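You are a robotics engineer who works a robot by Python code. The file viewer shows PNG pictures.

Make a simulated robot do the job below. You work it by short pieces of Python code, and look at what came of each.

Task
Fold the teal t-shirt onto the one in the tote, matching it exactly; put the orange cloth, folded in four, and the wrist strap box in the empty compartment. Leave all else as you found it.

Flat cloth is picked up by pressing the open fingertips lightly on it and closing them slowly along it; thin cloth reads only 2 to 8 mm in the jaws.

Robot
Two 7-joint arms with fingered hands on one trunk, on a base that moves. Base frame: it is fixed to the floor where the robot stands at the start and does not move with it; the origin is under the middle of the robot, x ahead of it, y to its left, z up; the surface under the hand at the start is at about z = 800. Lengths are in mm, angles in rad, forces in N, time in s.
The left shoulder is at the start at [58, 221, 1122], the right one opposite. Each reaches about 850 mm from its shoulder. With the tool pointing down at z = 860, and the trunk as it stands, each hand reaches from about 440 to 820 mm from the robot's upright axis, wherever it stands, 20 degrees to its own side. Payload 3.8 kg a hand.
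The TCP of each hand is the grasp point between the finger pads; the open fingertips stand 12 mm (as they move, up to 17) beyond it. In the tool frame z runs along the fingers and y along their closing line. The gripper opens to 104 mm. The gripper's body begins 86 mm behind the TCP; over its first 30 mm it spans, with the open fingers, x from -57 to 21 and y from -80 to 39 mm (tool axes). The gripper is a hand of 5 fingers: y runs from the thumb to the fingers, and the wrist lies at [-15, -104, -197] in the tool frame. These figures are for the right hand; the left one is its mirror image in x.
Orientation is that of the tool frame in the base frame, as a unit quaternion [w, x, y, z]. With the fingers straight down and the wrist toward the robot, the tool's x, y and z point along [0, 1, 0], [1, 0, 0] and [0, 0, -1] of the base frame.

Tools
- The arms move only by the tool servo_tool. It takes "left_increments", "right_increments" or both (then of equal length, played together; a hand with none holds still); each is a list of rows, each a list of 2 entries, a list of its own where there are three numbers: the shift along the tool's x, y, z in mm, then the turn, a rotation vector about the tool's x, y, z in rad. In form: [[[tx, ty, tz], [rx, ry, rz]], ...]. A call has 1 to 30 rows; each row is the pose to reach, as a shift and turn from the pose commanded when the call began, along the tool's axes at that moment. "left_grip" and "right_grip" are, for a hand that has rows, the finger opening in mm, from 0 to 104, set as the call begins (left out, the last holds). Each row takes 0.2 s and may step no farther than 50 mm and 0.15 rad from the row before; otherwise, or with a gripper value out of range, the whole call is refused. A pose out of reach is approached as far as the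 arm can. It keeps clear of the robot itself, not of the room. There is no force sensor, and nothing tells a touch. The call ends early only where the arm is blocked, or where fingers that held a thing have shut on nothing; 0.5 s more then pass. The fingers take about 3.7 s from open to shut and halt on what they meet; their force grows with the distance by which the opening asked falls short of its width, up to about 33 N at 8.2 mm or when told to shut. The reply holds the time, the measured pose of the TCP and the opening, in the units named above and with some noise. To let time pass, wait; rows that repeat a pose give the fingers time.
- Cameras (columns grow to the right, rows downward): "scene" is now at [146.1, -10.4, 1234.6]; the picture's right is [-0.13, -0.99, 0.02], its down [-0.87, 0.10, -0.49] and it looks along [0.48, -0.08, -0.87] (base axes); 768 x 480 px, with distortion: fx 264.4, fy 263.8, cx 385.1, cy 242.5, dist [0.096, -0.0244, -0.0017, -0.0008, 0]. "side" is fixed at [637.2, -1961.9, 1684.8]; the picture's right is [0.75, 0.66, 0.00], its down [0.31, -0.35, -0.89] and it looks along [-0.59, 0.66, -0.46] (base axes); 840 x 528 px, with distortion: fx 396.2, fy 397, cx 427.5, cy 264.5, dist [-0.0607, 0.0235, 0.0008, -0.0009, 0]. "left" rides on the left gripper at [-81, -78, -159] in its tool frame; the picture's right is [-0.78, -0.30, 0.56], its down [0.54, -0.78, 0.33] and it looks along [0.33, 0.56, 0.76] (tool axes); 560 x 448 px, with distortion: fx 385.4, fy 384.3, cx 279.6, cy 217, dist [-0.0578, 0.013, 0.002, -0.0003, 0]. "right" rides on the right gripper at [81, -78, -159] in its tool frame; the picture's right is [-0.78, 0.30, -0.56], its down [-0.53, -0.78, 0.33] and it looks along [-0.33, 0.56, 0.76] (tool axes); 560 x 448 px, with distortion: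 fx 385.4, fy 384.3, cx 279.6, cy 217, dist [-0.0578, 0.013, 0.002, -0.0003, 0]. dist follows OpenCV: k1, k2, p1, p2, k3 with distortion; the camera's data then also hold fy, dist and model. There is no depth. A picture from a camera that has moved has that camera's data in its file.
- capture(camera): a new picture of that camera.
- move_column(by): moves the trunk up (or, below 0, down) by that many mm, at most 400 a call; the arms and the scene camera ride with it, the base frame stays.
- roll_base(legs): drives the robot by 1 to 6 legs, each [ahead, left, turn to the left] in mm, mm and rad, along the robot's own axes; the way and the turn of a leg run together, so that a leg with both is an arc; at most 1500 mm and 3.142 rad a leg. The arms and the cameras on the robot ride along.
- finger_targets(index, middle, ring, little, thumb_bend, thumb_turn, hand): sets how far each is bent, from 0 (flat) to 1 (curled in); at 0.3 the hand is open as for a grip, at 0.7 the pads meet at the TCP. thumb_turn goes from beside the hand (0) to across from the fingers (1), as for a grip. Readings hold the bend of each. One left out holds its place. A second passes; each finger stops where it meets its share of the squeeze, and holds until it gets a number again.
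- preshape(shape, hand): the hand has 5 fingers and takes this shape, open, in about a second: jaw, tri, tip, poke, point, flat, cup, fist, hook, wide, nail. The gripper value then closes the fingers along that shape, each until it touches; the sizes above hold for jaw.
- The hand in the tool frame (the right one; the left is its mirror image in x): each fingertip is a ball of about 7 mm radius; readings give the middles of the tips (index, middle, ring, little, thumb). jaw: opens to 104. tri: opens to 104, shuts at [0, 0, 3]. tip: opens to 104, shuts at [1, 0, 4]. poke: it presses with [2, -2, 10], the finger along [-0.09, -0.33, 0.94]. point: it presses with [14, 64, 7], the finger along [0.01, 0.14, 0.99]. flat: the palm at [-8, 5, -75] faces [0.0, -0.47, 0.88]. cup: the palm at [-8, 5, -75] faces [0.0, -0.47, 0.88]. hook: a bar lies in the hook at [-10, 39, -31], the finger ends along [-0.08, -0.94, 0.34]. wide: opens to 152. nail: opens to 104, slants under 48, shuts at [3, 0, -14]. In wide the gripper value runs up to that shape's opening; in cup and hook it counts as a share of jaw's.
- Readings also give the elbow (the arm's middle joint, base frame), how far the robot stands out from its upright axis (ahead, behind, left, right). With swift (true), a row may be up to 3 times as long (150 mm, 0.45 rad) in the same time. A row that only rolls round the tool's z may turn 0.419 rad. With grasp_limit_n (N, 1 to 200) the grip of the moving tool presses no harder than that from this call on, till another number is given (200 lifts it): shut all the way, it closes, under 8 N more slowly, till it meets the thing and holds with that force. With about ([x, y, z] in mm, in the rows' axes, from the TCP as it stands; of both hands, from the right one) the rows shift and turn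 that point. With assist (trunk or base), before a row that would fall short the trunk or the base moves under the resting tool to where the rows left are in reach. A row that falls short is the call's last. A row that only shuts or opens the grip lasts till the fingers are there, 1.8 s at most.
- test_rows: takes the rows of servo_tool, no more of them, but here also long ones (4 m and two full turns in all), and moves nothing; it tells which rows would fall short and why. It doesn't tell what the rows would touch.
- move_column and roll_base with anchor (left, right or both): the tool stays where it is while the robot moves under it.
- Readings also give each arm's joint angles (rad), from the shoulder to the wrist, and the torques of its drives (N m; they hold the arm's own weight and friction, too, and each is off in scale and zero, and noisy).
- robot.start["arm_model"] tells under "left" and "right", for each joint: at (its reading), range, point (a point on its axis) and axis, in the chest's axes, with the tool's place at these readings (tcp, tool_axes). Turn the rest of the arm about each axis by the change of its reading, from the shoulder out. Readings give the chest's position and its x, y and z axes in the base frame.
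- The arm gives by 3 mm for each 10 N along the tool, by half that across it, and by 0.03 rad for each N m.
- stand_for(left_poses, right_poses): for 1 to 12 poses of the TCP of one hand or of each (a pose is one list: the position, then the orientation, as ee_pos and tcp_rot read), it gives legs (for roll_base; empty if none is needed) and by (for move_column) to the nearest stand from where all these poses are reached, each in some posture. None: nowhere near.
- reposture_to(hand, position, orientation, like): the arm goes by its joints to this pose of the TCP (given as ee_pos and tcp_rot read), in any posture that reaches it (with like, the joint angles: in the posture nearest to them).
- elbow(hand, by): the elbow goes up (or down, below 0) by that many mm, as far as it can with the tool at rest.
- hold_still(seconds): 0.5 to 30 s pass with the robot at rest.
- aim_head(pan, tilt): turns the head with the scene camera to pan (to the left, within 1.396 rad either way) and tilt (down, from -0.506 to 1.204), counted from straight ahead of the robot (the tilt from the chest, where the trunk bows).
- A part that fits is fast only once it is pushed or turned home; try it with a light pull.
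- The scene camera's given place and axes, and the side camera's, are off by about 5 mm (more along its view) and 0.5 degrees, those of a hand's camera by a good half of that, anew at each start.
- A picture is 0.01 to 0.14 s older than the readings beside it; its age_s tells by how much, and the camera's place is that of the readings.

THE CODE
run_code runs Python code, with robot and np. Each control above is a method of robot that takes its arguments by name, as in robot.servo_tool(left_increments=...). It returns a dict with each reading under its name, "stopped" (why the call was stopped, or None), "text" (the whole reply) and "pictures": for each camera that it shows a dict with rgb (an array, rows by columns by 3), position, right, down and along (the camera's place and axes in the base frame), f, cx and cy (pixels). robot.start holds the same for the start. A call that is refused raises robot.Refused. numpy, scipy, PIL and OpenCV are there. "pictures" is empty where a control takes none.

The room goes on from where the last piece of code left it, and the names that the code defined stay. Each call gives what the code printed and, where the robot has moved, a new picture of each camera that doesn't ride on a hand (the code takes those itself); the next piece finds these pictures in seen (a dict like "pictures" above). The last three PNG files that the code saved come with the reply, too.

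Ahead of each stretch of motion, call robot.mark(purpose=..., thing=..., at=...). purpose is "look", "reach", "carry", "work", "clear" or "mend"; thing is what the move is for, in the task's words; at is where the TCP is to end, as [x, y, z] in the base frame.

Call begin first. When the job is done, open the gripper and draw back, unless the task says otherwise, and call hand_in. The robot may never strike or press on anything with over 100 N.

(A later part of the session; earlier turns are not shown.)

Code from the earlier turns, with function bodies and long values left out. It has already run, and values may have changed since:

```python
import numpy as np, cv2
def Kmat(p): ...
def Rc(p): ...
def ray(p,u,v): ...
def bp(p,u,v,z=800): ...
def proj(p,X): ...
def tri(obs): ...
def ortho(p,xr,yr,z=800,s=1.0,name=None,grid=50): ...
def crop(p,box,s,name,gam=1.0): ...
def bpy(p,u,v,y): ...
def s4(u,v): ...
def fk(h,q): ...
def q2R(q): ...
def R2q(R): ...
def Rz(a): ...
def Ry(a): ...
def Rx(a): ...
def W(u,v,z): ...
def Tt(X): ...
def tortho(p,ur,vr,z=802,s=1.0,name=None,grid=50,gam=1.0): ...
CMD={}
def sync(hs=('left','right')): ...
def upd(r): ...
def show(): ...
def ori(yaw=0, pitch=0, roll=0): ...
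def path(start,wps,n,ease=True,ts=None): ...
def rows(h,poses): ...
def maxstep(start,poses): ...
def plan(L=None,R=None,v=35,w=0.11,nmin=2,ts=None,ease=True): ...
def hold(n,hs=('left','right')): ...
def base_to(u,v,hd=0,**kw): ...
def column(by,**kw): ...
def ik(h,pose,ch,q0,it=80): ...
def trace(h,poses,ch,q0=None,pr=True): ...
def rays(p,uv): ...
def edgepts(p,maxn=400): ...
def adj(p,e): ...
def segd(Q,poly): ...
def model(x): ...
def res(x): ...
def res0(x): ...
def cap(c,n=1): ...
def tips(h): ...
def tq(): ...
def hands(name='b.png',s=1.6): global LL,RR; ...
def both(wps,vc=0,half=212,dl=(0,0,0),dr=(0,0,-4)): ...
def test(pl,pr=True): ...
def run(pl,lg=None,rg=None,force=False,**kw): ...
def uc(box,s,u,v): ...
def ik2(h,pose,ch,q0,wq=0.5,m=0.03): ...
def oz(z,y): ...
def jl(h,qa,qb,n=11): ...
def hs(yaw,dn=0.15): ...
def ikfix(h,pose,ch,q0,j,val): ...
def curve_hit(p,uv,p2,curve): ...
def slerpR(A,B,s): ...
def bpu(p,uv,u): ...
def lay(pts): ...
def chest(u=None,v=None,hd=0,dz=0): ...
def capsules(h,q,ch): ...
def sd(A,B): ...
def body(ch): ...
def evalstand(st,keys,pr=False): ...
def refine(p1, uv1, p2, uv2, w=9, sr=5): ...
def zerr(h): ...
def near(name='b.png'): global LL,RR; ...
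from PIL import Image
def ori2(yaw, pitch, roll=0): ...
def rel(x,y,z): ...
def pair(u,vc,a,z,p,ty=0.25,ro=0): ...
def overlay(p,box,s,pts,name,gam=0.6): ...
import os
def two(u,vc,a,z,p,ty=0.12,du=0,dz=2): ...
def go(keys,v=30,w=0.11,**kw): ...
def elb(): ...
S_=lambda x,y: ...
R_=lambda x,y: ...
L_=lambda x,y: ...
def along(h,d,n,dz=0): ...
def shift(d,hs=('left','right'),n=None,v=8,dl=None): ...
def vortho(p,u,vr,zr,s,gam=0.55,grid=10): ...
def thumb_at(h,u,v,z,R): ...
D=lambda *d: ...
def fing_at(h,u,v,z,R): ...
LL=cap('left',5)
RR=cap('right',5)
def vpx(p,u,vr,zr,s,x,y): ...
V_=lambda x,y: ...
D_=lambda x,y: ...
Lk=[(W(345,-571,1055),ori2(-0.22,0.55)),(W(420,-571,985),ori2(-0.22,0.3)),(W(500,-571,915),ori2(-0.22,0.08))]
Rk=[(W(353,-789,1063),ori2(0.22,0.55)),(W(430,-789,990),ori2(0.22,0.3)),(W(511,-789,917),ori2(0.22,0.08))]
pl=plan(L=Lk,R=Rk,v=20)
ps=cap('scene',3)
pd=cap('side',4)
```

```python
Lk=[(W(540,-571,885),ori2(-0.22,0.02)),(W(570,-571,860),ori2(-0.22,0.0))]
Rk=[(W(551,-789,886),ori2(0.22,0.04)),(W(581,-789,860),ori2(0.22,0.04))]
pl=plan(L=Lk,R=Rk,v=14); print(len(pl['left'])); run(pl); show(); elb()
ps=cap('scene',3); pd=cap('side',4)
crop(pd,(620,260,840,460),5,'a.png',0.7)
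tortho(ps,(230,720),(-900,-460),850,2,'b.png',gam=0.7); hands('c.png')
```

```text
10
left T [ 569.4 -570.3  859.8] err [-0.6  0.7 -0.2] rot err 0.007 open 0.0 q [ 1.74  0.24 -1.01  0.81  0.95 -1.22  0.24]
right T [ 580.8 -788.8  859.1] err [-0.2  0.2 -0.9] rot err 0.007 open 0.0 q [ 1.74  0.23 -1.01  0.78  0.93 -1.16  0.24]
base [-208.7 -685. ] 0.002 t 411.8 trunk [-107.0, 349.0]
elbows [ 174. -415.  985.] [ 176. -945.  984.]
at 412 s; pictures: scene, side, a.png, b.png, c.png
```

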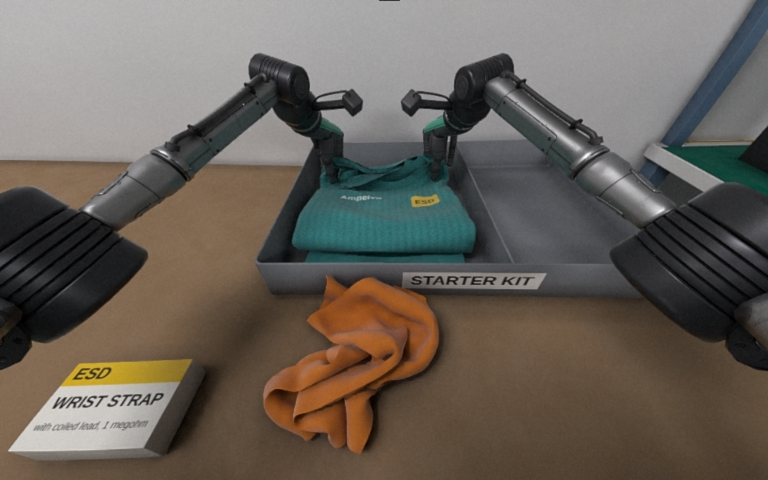

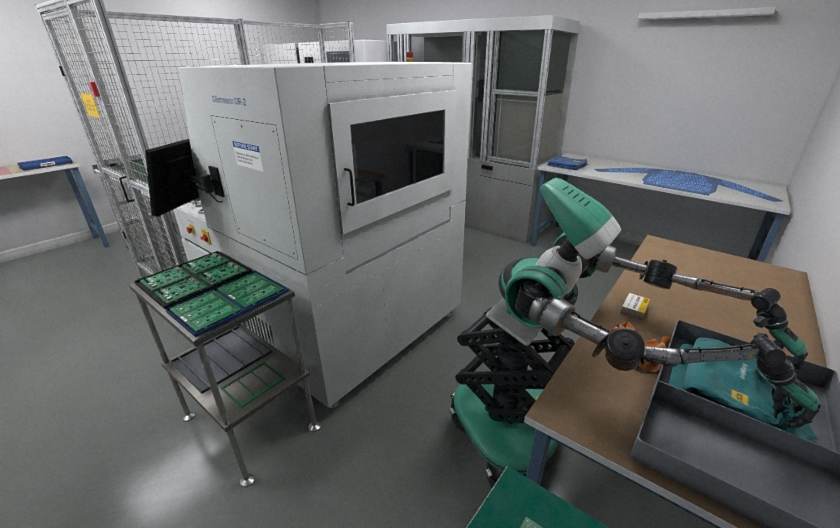

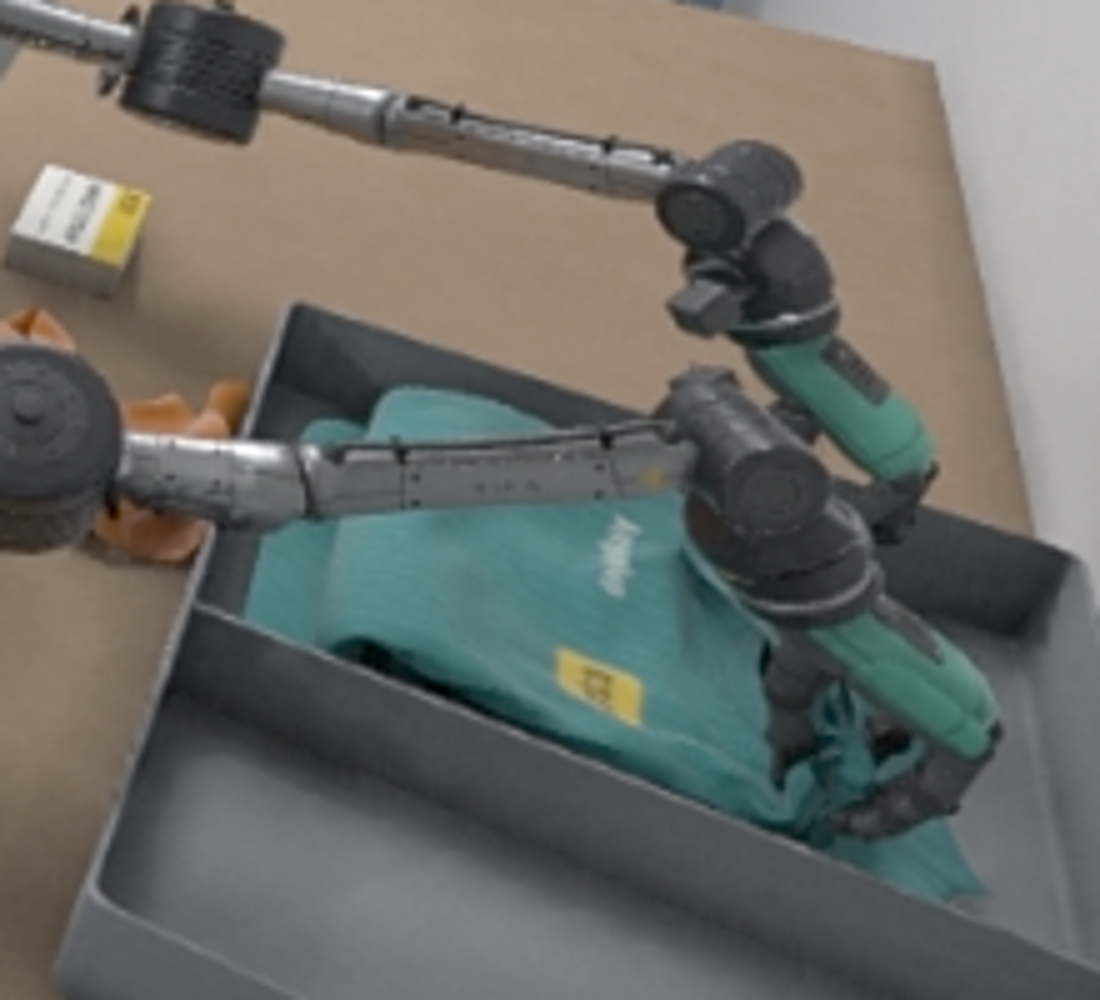

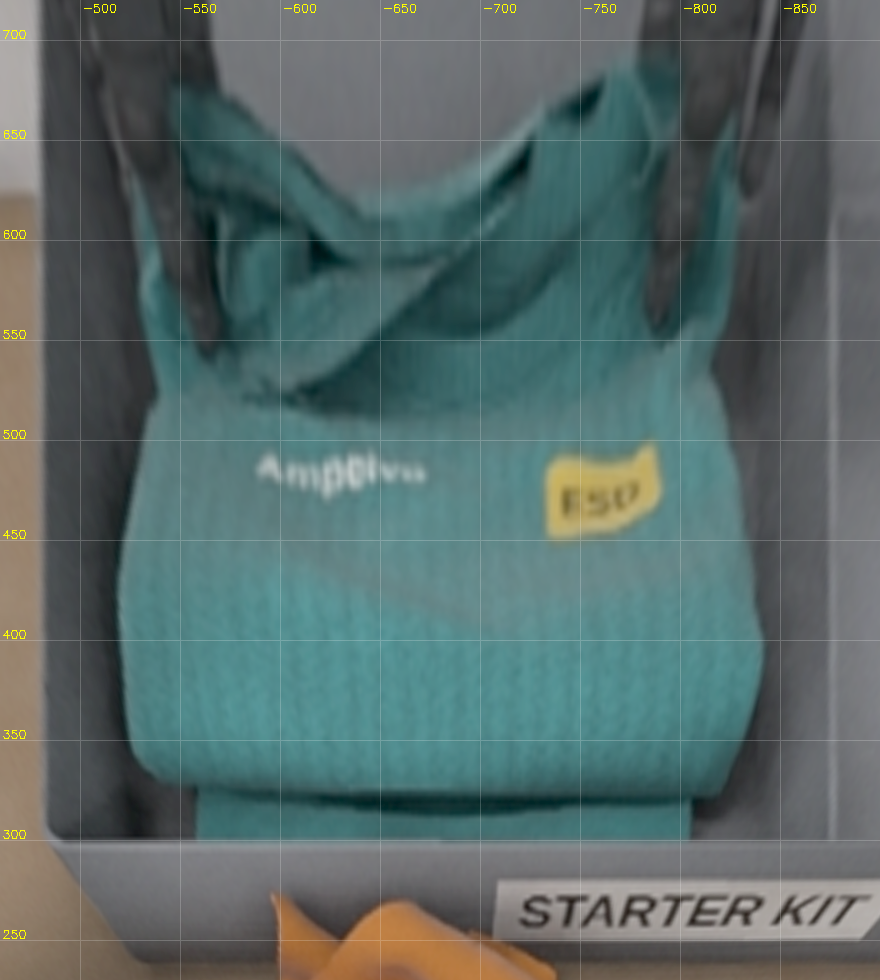

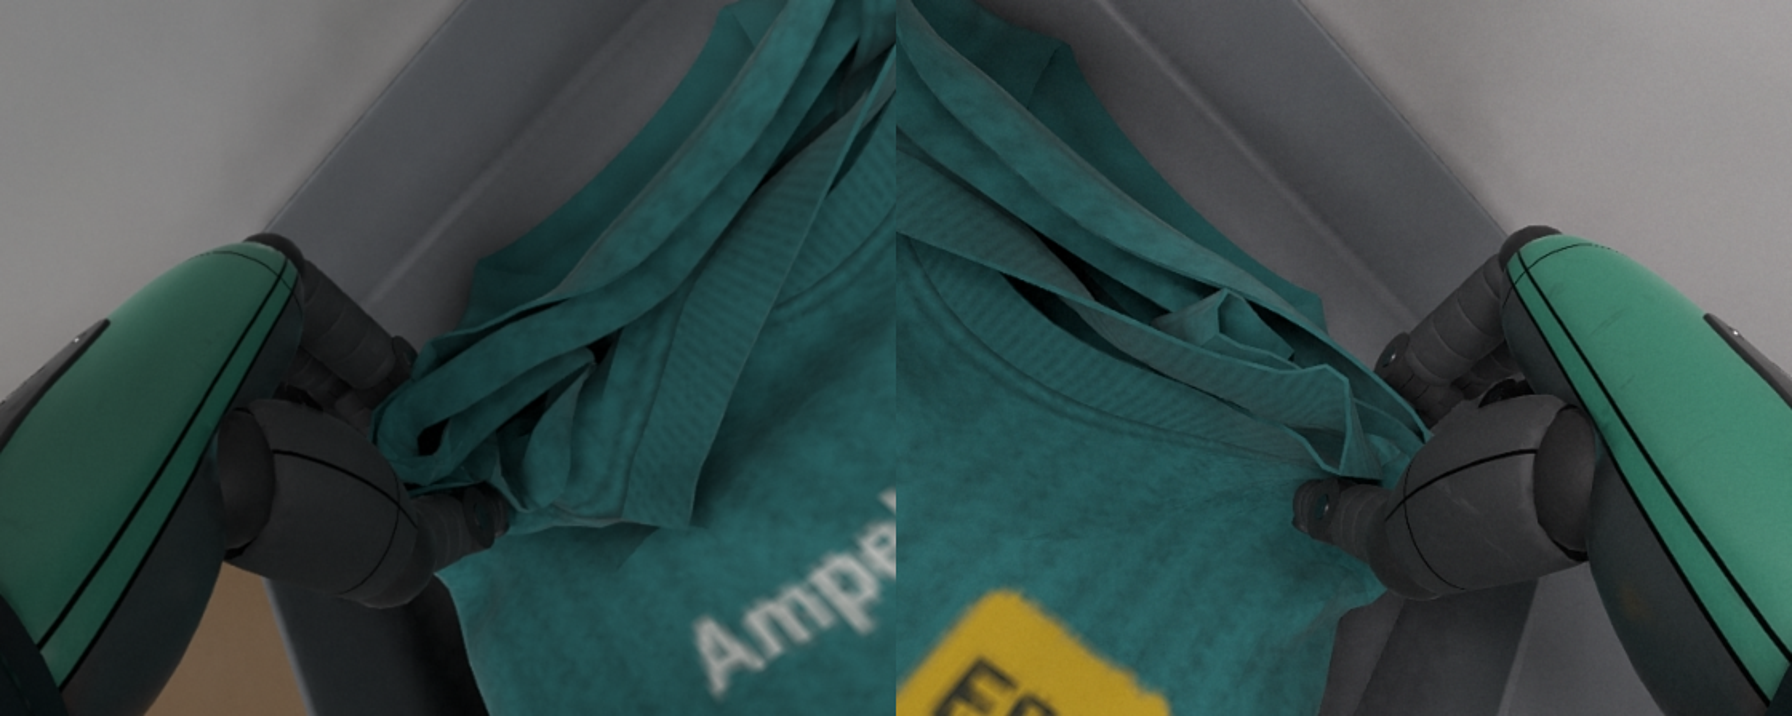

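```python
robot.mark(purpose='clear',thing='teal t-shirt',at=W(610,-680,900).round().tolist())
Lk=[(W(574,-571,860),ori2(-0.22,0.05)),(W(586,-571,868),ori2(-0.22,0.15)),(W(604,-571,890),ori2(-0.22,0.25)),(W(622,-571,888),ori2(-0.22,0.33))]
Rk=[(W(585,-789,860),ori2(0.22,0.09)),(W(596,-789,868),ori2(0.22,0.18)),(W(613,-789,890),ori2(0.22,0.28)),(W(630,-789,888),ori2(0.22,0.36))]
pl={'left':path(CMD['left'],Lk,12,False,[0,0.5,1.2,1.8,2.4]),'right':path(CMD['right'],Rk,12,False,[0,0.5,1.2,1.8,2.4])}
run(pl,lg=36,rg=36); show(); print(tips('left'),tips('right'))
ps=cap('scene',3); pd=cap('side',4)
crop(pd,(620,260,840,460),5,'a.png',0.7)
crop(ps,(260,110,520,290),5,'b.png',0.7); hands('c.png')
```

```text
left T [ 623.  -568.4  884.9] err [ 1.   2.6 -3.1] rot err 0.008 open 36.3 q [ 1.68  0.3  -0.98  0.89  0.81 -0.89  0.3 ]
right T [ 630.6 -788.1  886.5] err [ 0.6  0.9 -1.5] rot err 0.007 open 34.4 q [ 1.7   0.28 -1.03  0.86  0.83 -0.84  0.33]
base [-208.6 -685. ] 0.002 t 415.1 trunk [-107.0, 349.0]
[[ 646.7 -578.7  889.6]
 [ 650.1 -562.5  889.5]
 [ 651.6 -545.9  892.5]
 [ 654.1 -531.5  905.9]
 [ 599.2 -563.5  874.1]] [[ 653.5 -777.9  892.1]
 [ 656.5 -793.8  891.7]
 [ 660.2 -808.5  895.7]
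 [ 660.9 -826.   906.7]
 [ 608.2 -793.6  874.6]]
at 415 s; pictures: scene, side, a.png, b.png, c.png
```

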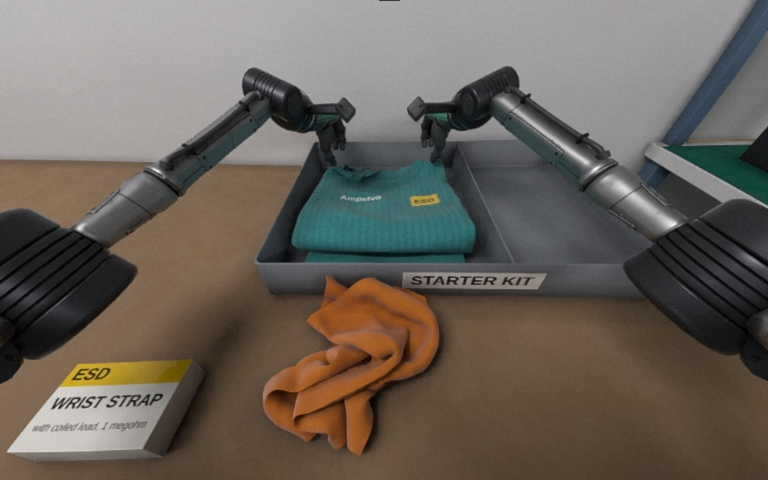

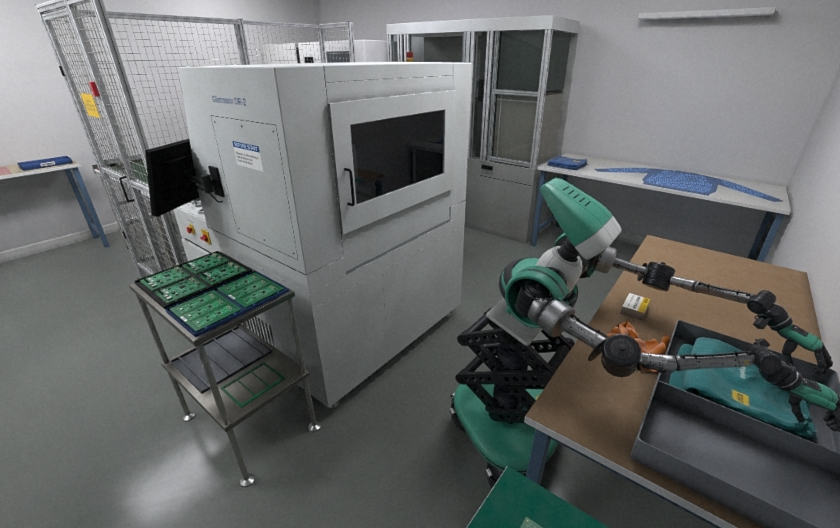

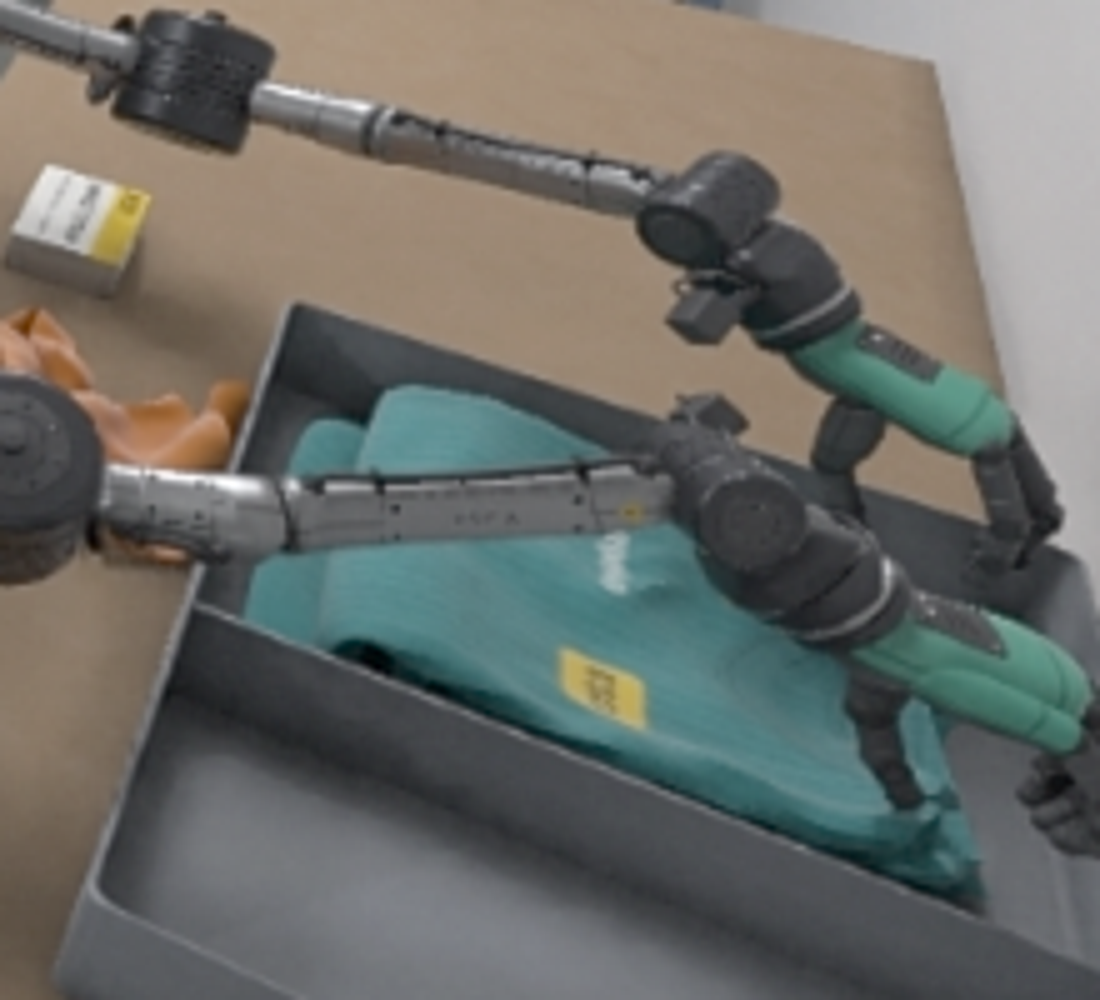

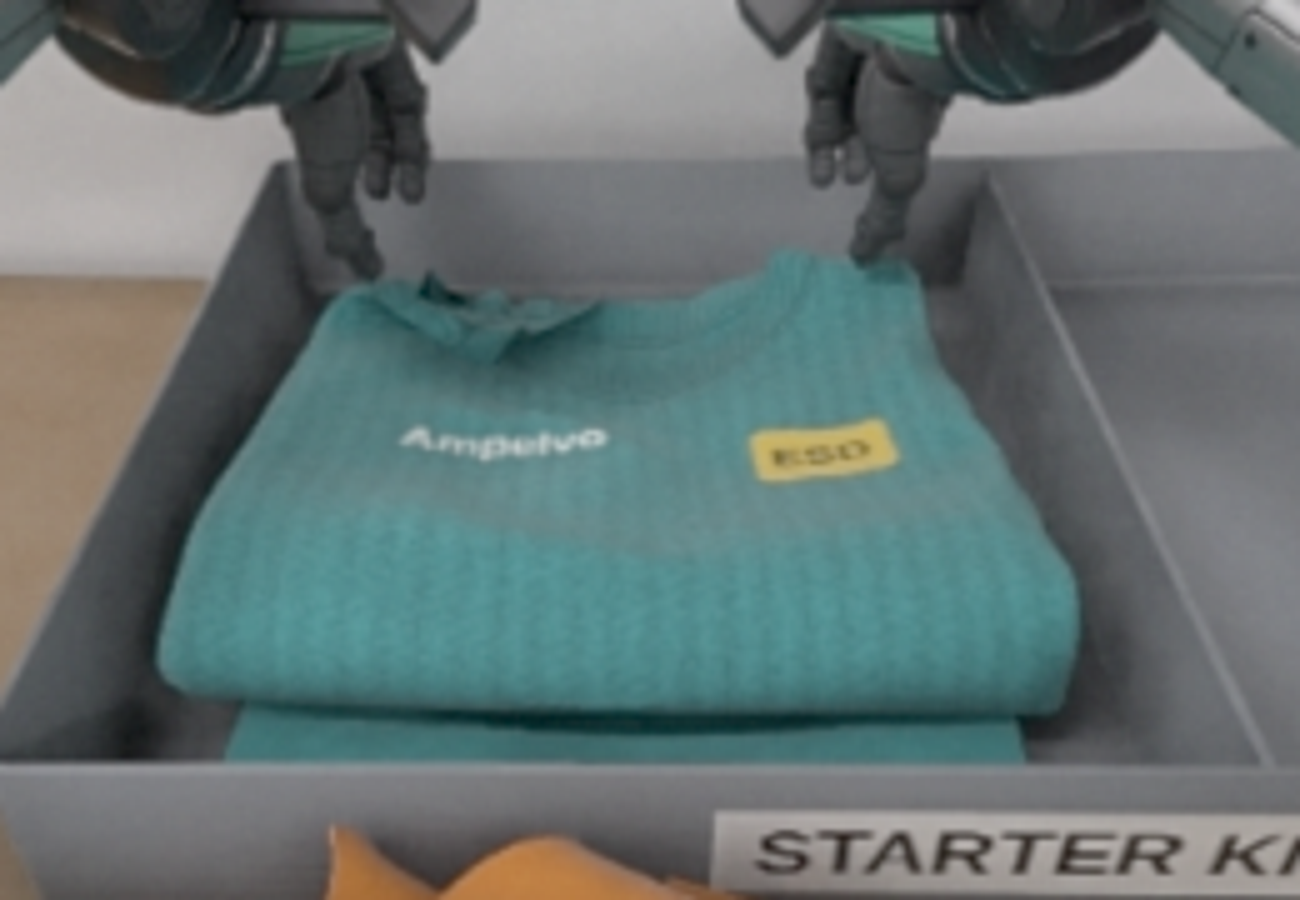

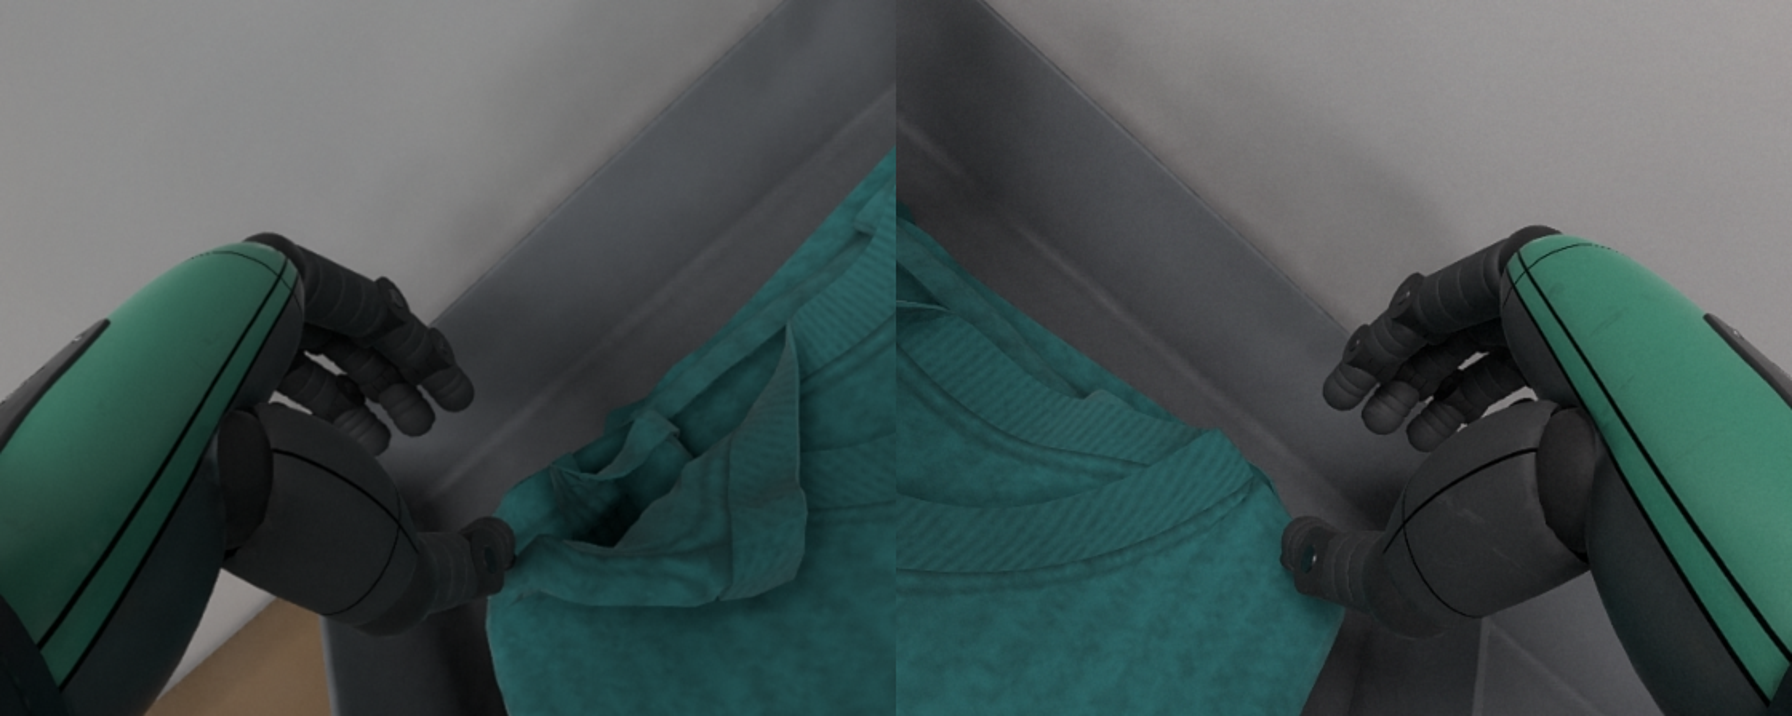

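```python
S_=lambda x,y:(ps,)+uc((260,110),5,x,y)
D_=lambda x,y:(pd,)+uc((620,260),5,x,y)
Lh=lambda x,y:(LL,x/1.6,y/1.6); Rh=lambda x,y:(RR,(x-896)/1.6,y/1.6)
for n,o in [('left collar tip',[S_(497,362),Lh(798,578)]),('collar back',[S_(603,303),Lh(790,320)]),('l shoulder',[S_(345,292),Lh(492,597)]),('r collar tip',[S_(790,250),Rh(1215,430)]),('patch',[S_(825,452),D_(603,690)]),('text o',[S_(605,438),D_(612,592)]),('r fold top',[S_(1075,590),D_(350,640)])]:
    X,res_=tri(o); print(n,Tt(X).round(),np.round(res_,1))
tortho(pd,(250,720),(-900,-460),850,2,'a.png',gam=0.7)
tortho(LL,(480,720),(-760,-500),850,3,'b.png',gam=0.6)
tortho(RR,(480,720),(-860,-600),850,3,'c.png',gam=0.6)
Image.fromarray(np.hstack([np.array(Image.open('b.png').convert('RGB')),np.array(Image.open('c.png').convert('RGB'))])).save('b.png'); os.remove('c.png')
```

```text
left collar tip [ 551. -621.  847.] [0.4 0.4]
collar back [ 610. -670.  847.] [2.2 2.2]
l shoulder [ 593. -549.  859.] [0.2 0.2]
r collar tip [ 635. -757.  860.] [1.5 1.5]
patch [ 483. -762.  845.] [1.3 1.3]
text o [ 483. -671.  851.] [0.4 0.4]
r fold top [ 360. -831.  867.] [2.5 2.5]
at 415 s; pictures: a.png, b.png
```

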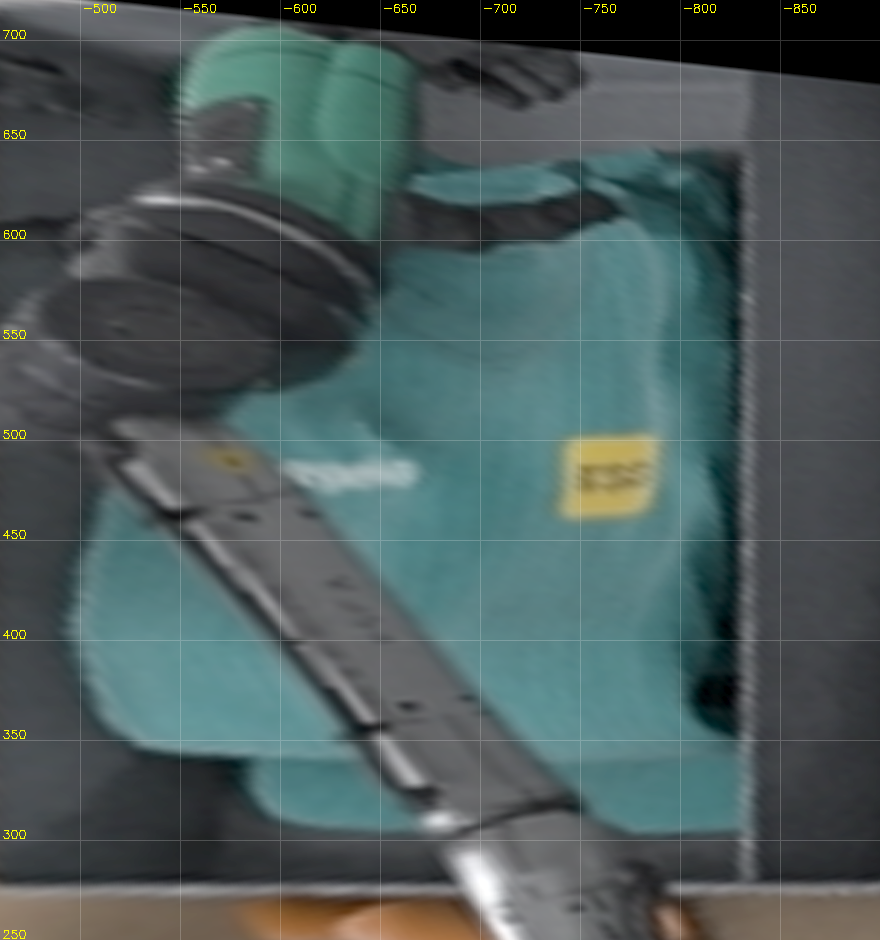

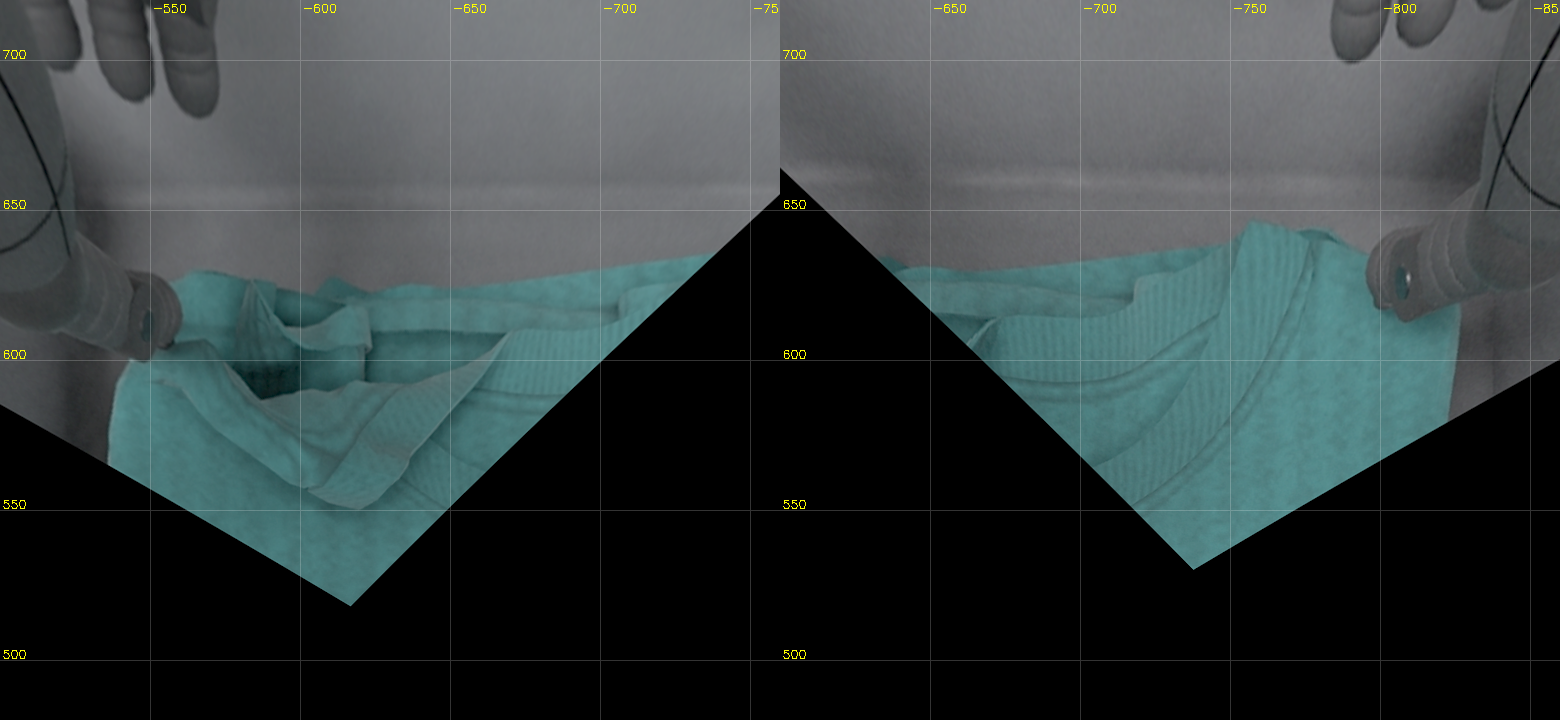

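```python
robot.mark(purpose='work',thing='teal t-shirt collar (smooth flat)',at=W(575,-690,840).round().tolist())
Rl=ori2(-0.25,0.0); Rr=ori2(0.25,0.0)
Lk=[(W(590,-585,910),ori2(-0.24,0.18)),(W(530,-600,895),Rl),(W(523,-602,860),Rl)]
Rk=[(W(600,-785,910),ori2(0.24,0.2)),(W(545,-780,895),Rr),(W(538,-780,860),Rr)]
run(plan(L=Lk,R=Rk,v=22),lg=8,rg=8)
run(plan(L=[(W(523,-602,842),Rl)],R=[(W(538,-780,840),Rr)],v=6)); show(); elb(); hands('b.png')
```

```text
left T [ 523.2 -600.6  847.3] err [0.2 1.4 5.3] rot err 0.011 open 7.4 q [ 1.65  0.36 -1.05  1.16  0.91 -1.27  0.43]
right T [ 537.6 -779.6  844.9] err [-0.4  0.4  4.9] rot err 0.006 open 7.4 q [ 1.67  0.36 -1.07  1.08  0.94 -1.23  0.38]
base [-208.6 -685. ] 0.002 t 419.3 trunk [-107.0, 349.0]
elbows [ 162. -382.  959.] [ 166. -983.  965.]
at 420 s; pictures: scene, side, b.png
```

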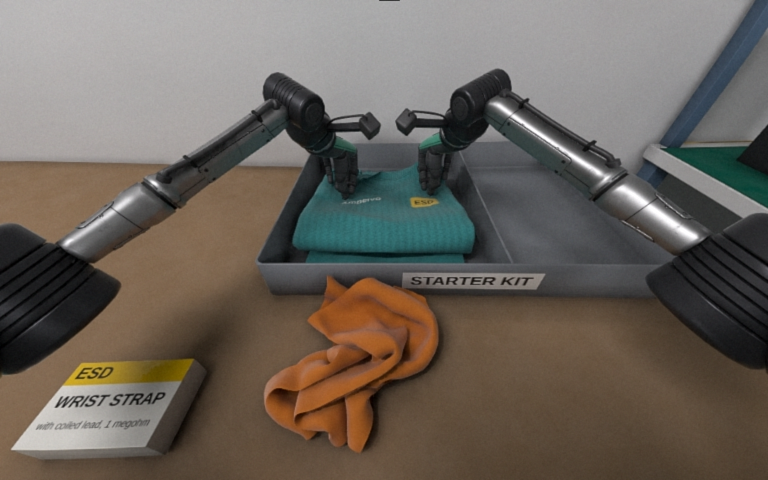

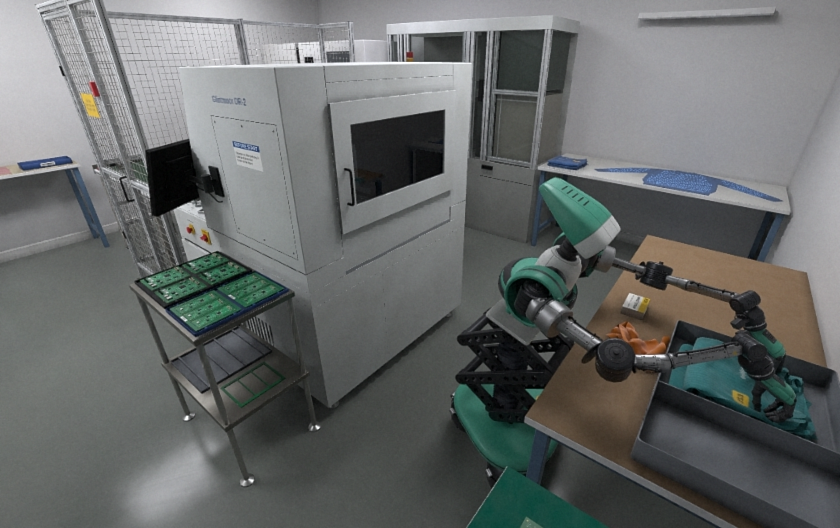

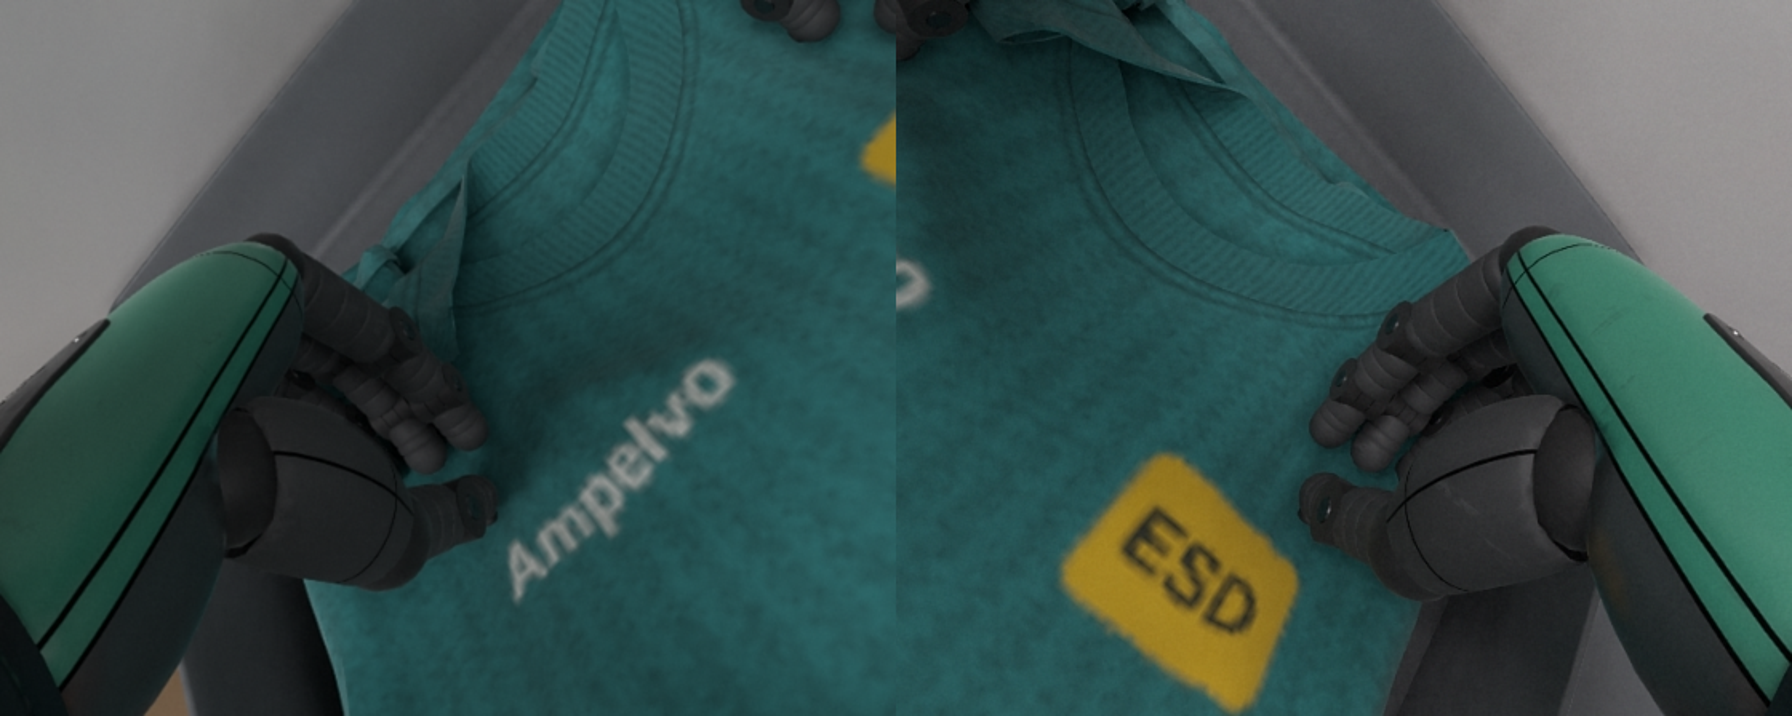

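```python
Rl=ori2(-0.25,0.08); Rr=ori2(0.25,0.08)
run(plan(L=[(W(523,-602,845),Rl)],R=[(W(538,-780,842.5),Rr)],v=3))
print(zerr('left'),zerr('right'))
pl={h:[CMD[h]]+along(h,[0,47,0],18) for h in('left','right')}
run(pl,lg=104,rg=104); show(); print(tips('left'),tips('right'))
ps=cap('scene',3); pd=cap('side',4)
crop(ps,(260,110,520,290),5,'a.png',0.7); hands('b.png')
```

```text
3.0 3.2000000000000455
left T [ 567.8 -611.8  848.1] err [-0.6  1.8 -0.7] rot err 0.012 open 91.4 q [ 1.69  0.23 -1.04  0.91  0.88 -1.14  0.33]
right T [ 582.5 -767.6  845.9] err [-0.9  0.9 -0.4] rot err 0.008 open 92.5 q [ 1.71  0.22 -1.04  0.82  0.93 -1.09  0.27]
base [-208.6 -685. ] 0.002 t 425.7 trunk [-107.0, 349.0]
[[ 622.9 -631.7  848.9]
 [ 628.1 -615.1  847.8]
 [ 632.  -600.6  852.3]
 [ 631.3 -583.7  870.9]
 [ 511.1 -597.8  843.3]] [[ 637.9 -746.5  847.2]
 [ 642.2 -763.3  846.9]
 [ 647.3 -779.4  850.4]
 [ 647.5 -795.1  869. ]
 [ 525.8 -782.4  840.5]]
at 431 s; pictures: scene, side, a.png, b.png
```

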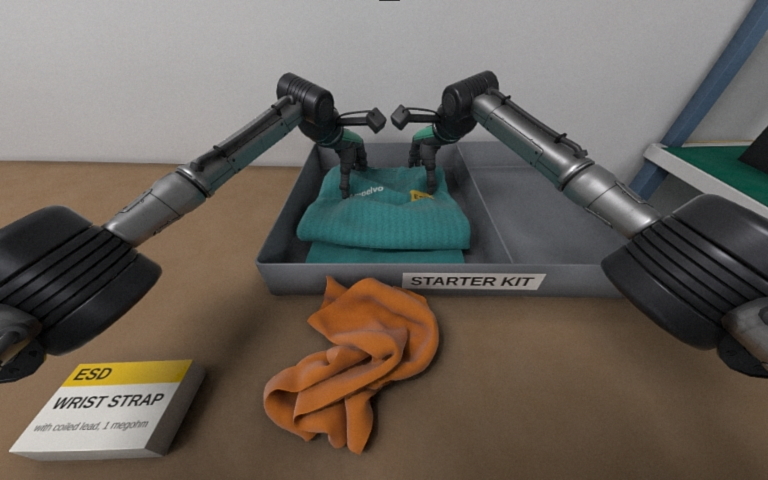

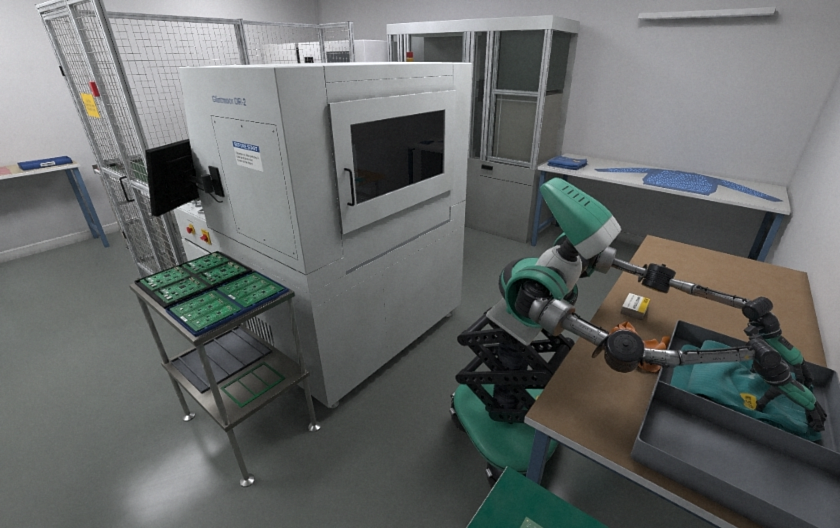

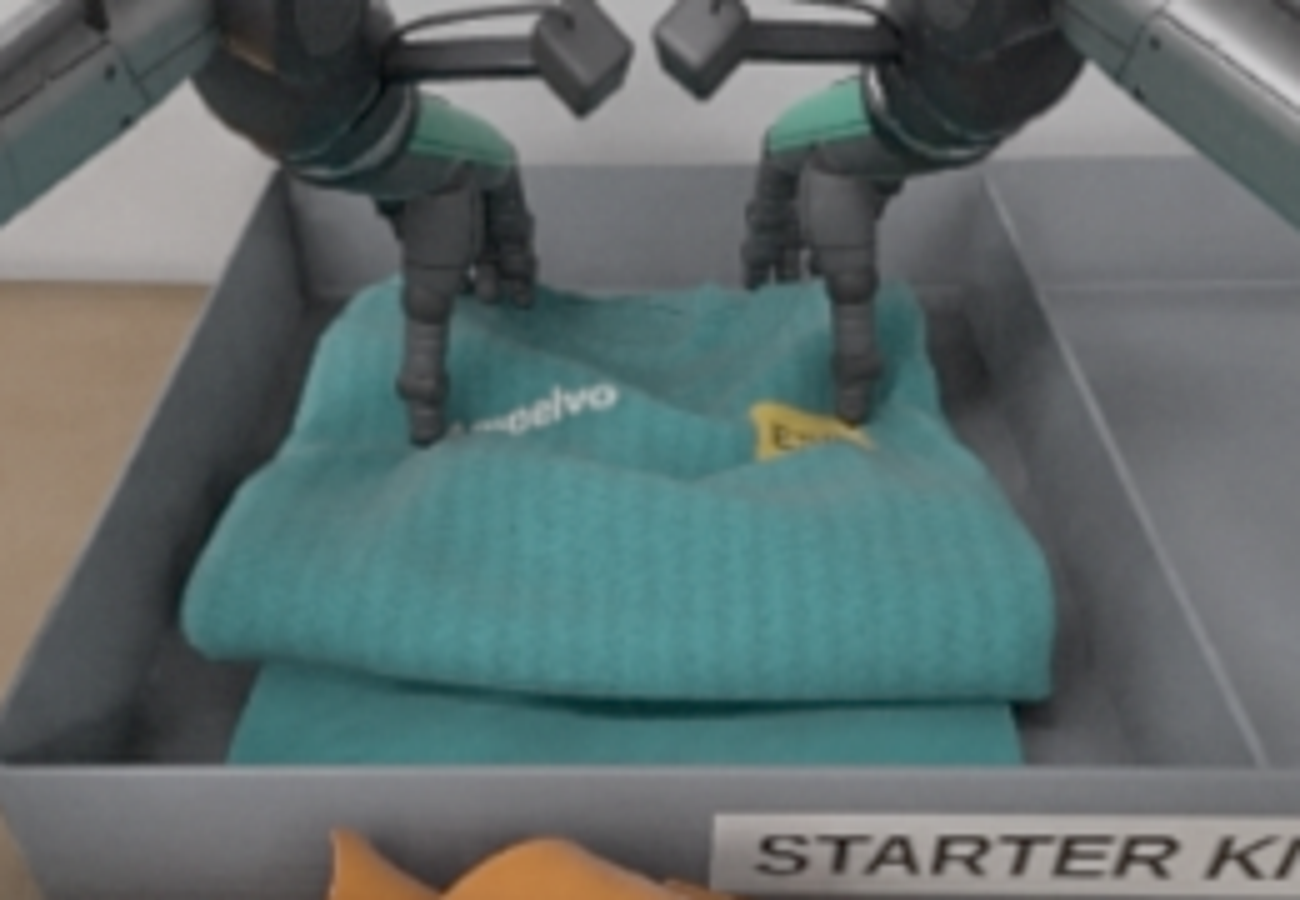

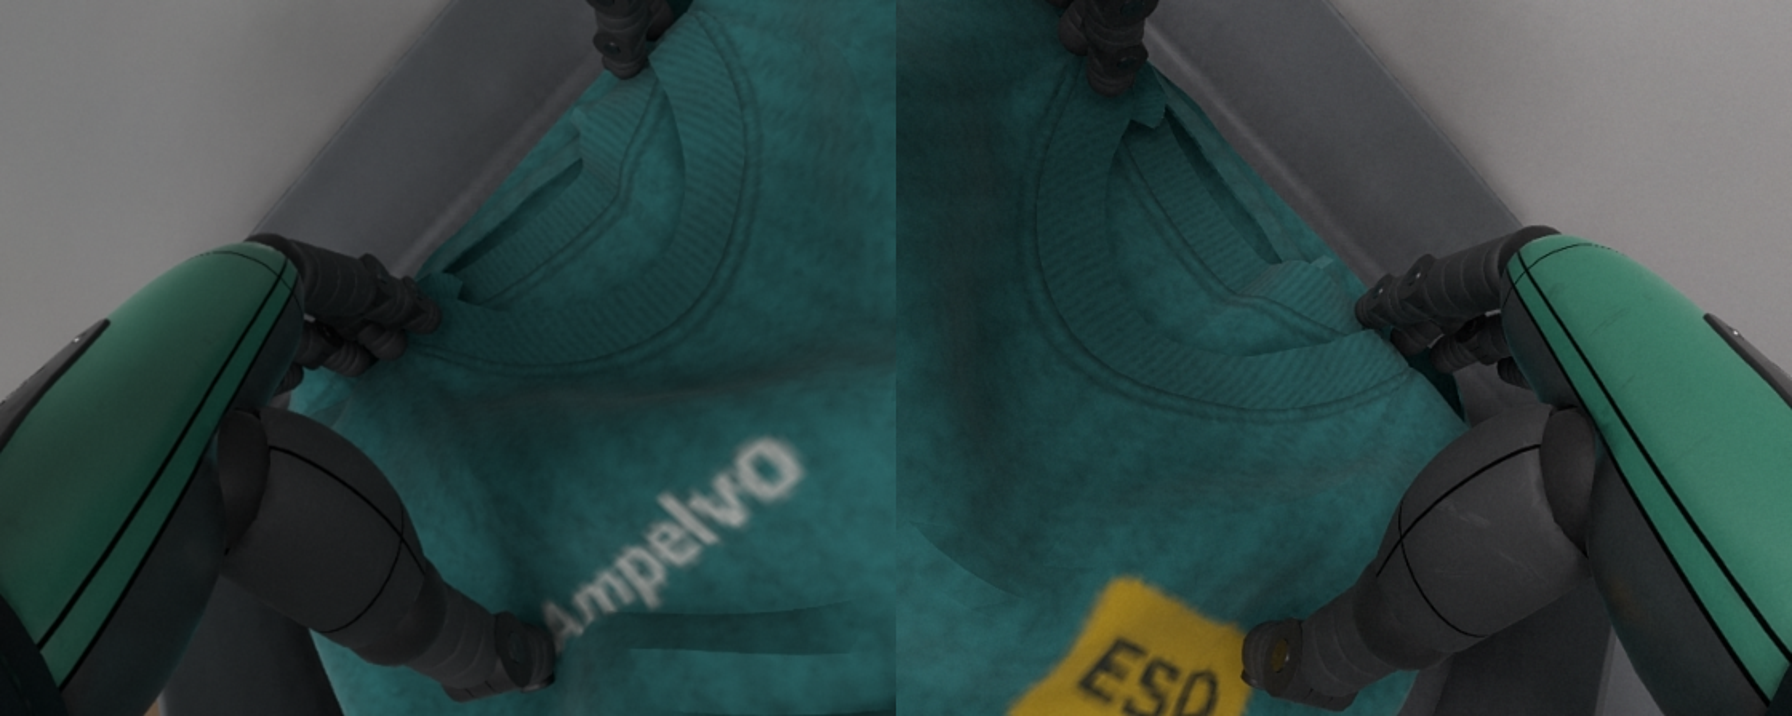

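```python
LL=cap('left',3);RR=cap('right',3)
tortho(LL,(460,720),(-790,-500),840,2.8,'b.png',gam=0.55)
tortho(RR,(460,720),(-870,-580),840,2.8,'c.png',gam=0.55)
Image.fromarray(np.hstack([np.array(Image.open('b.png').convert('RGB')),np.array(Image.open('c.png').convert('RGB'))])).save('b.png')
tortho(pd,(250,720),(-900,-460),845,2,'a.png',gam=0.7)
tortho(ps,(250,720),(-900,-460),835,2,'c.png',gam=0.7)
Image.fromarray(np.hstack([np.array(Image.open('a.png').convert('RGB')),np.array(Image.open('c.png').convert('RGB'))])).save('a.png')
crop(pd,(660,330,840,460),7,'c.png',0.6)
```

```text
at 436 s; pictures: b.png, a.png, c.png
```

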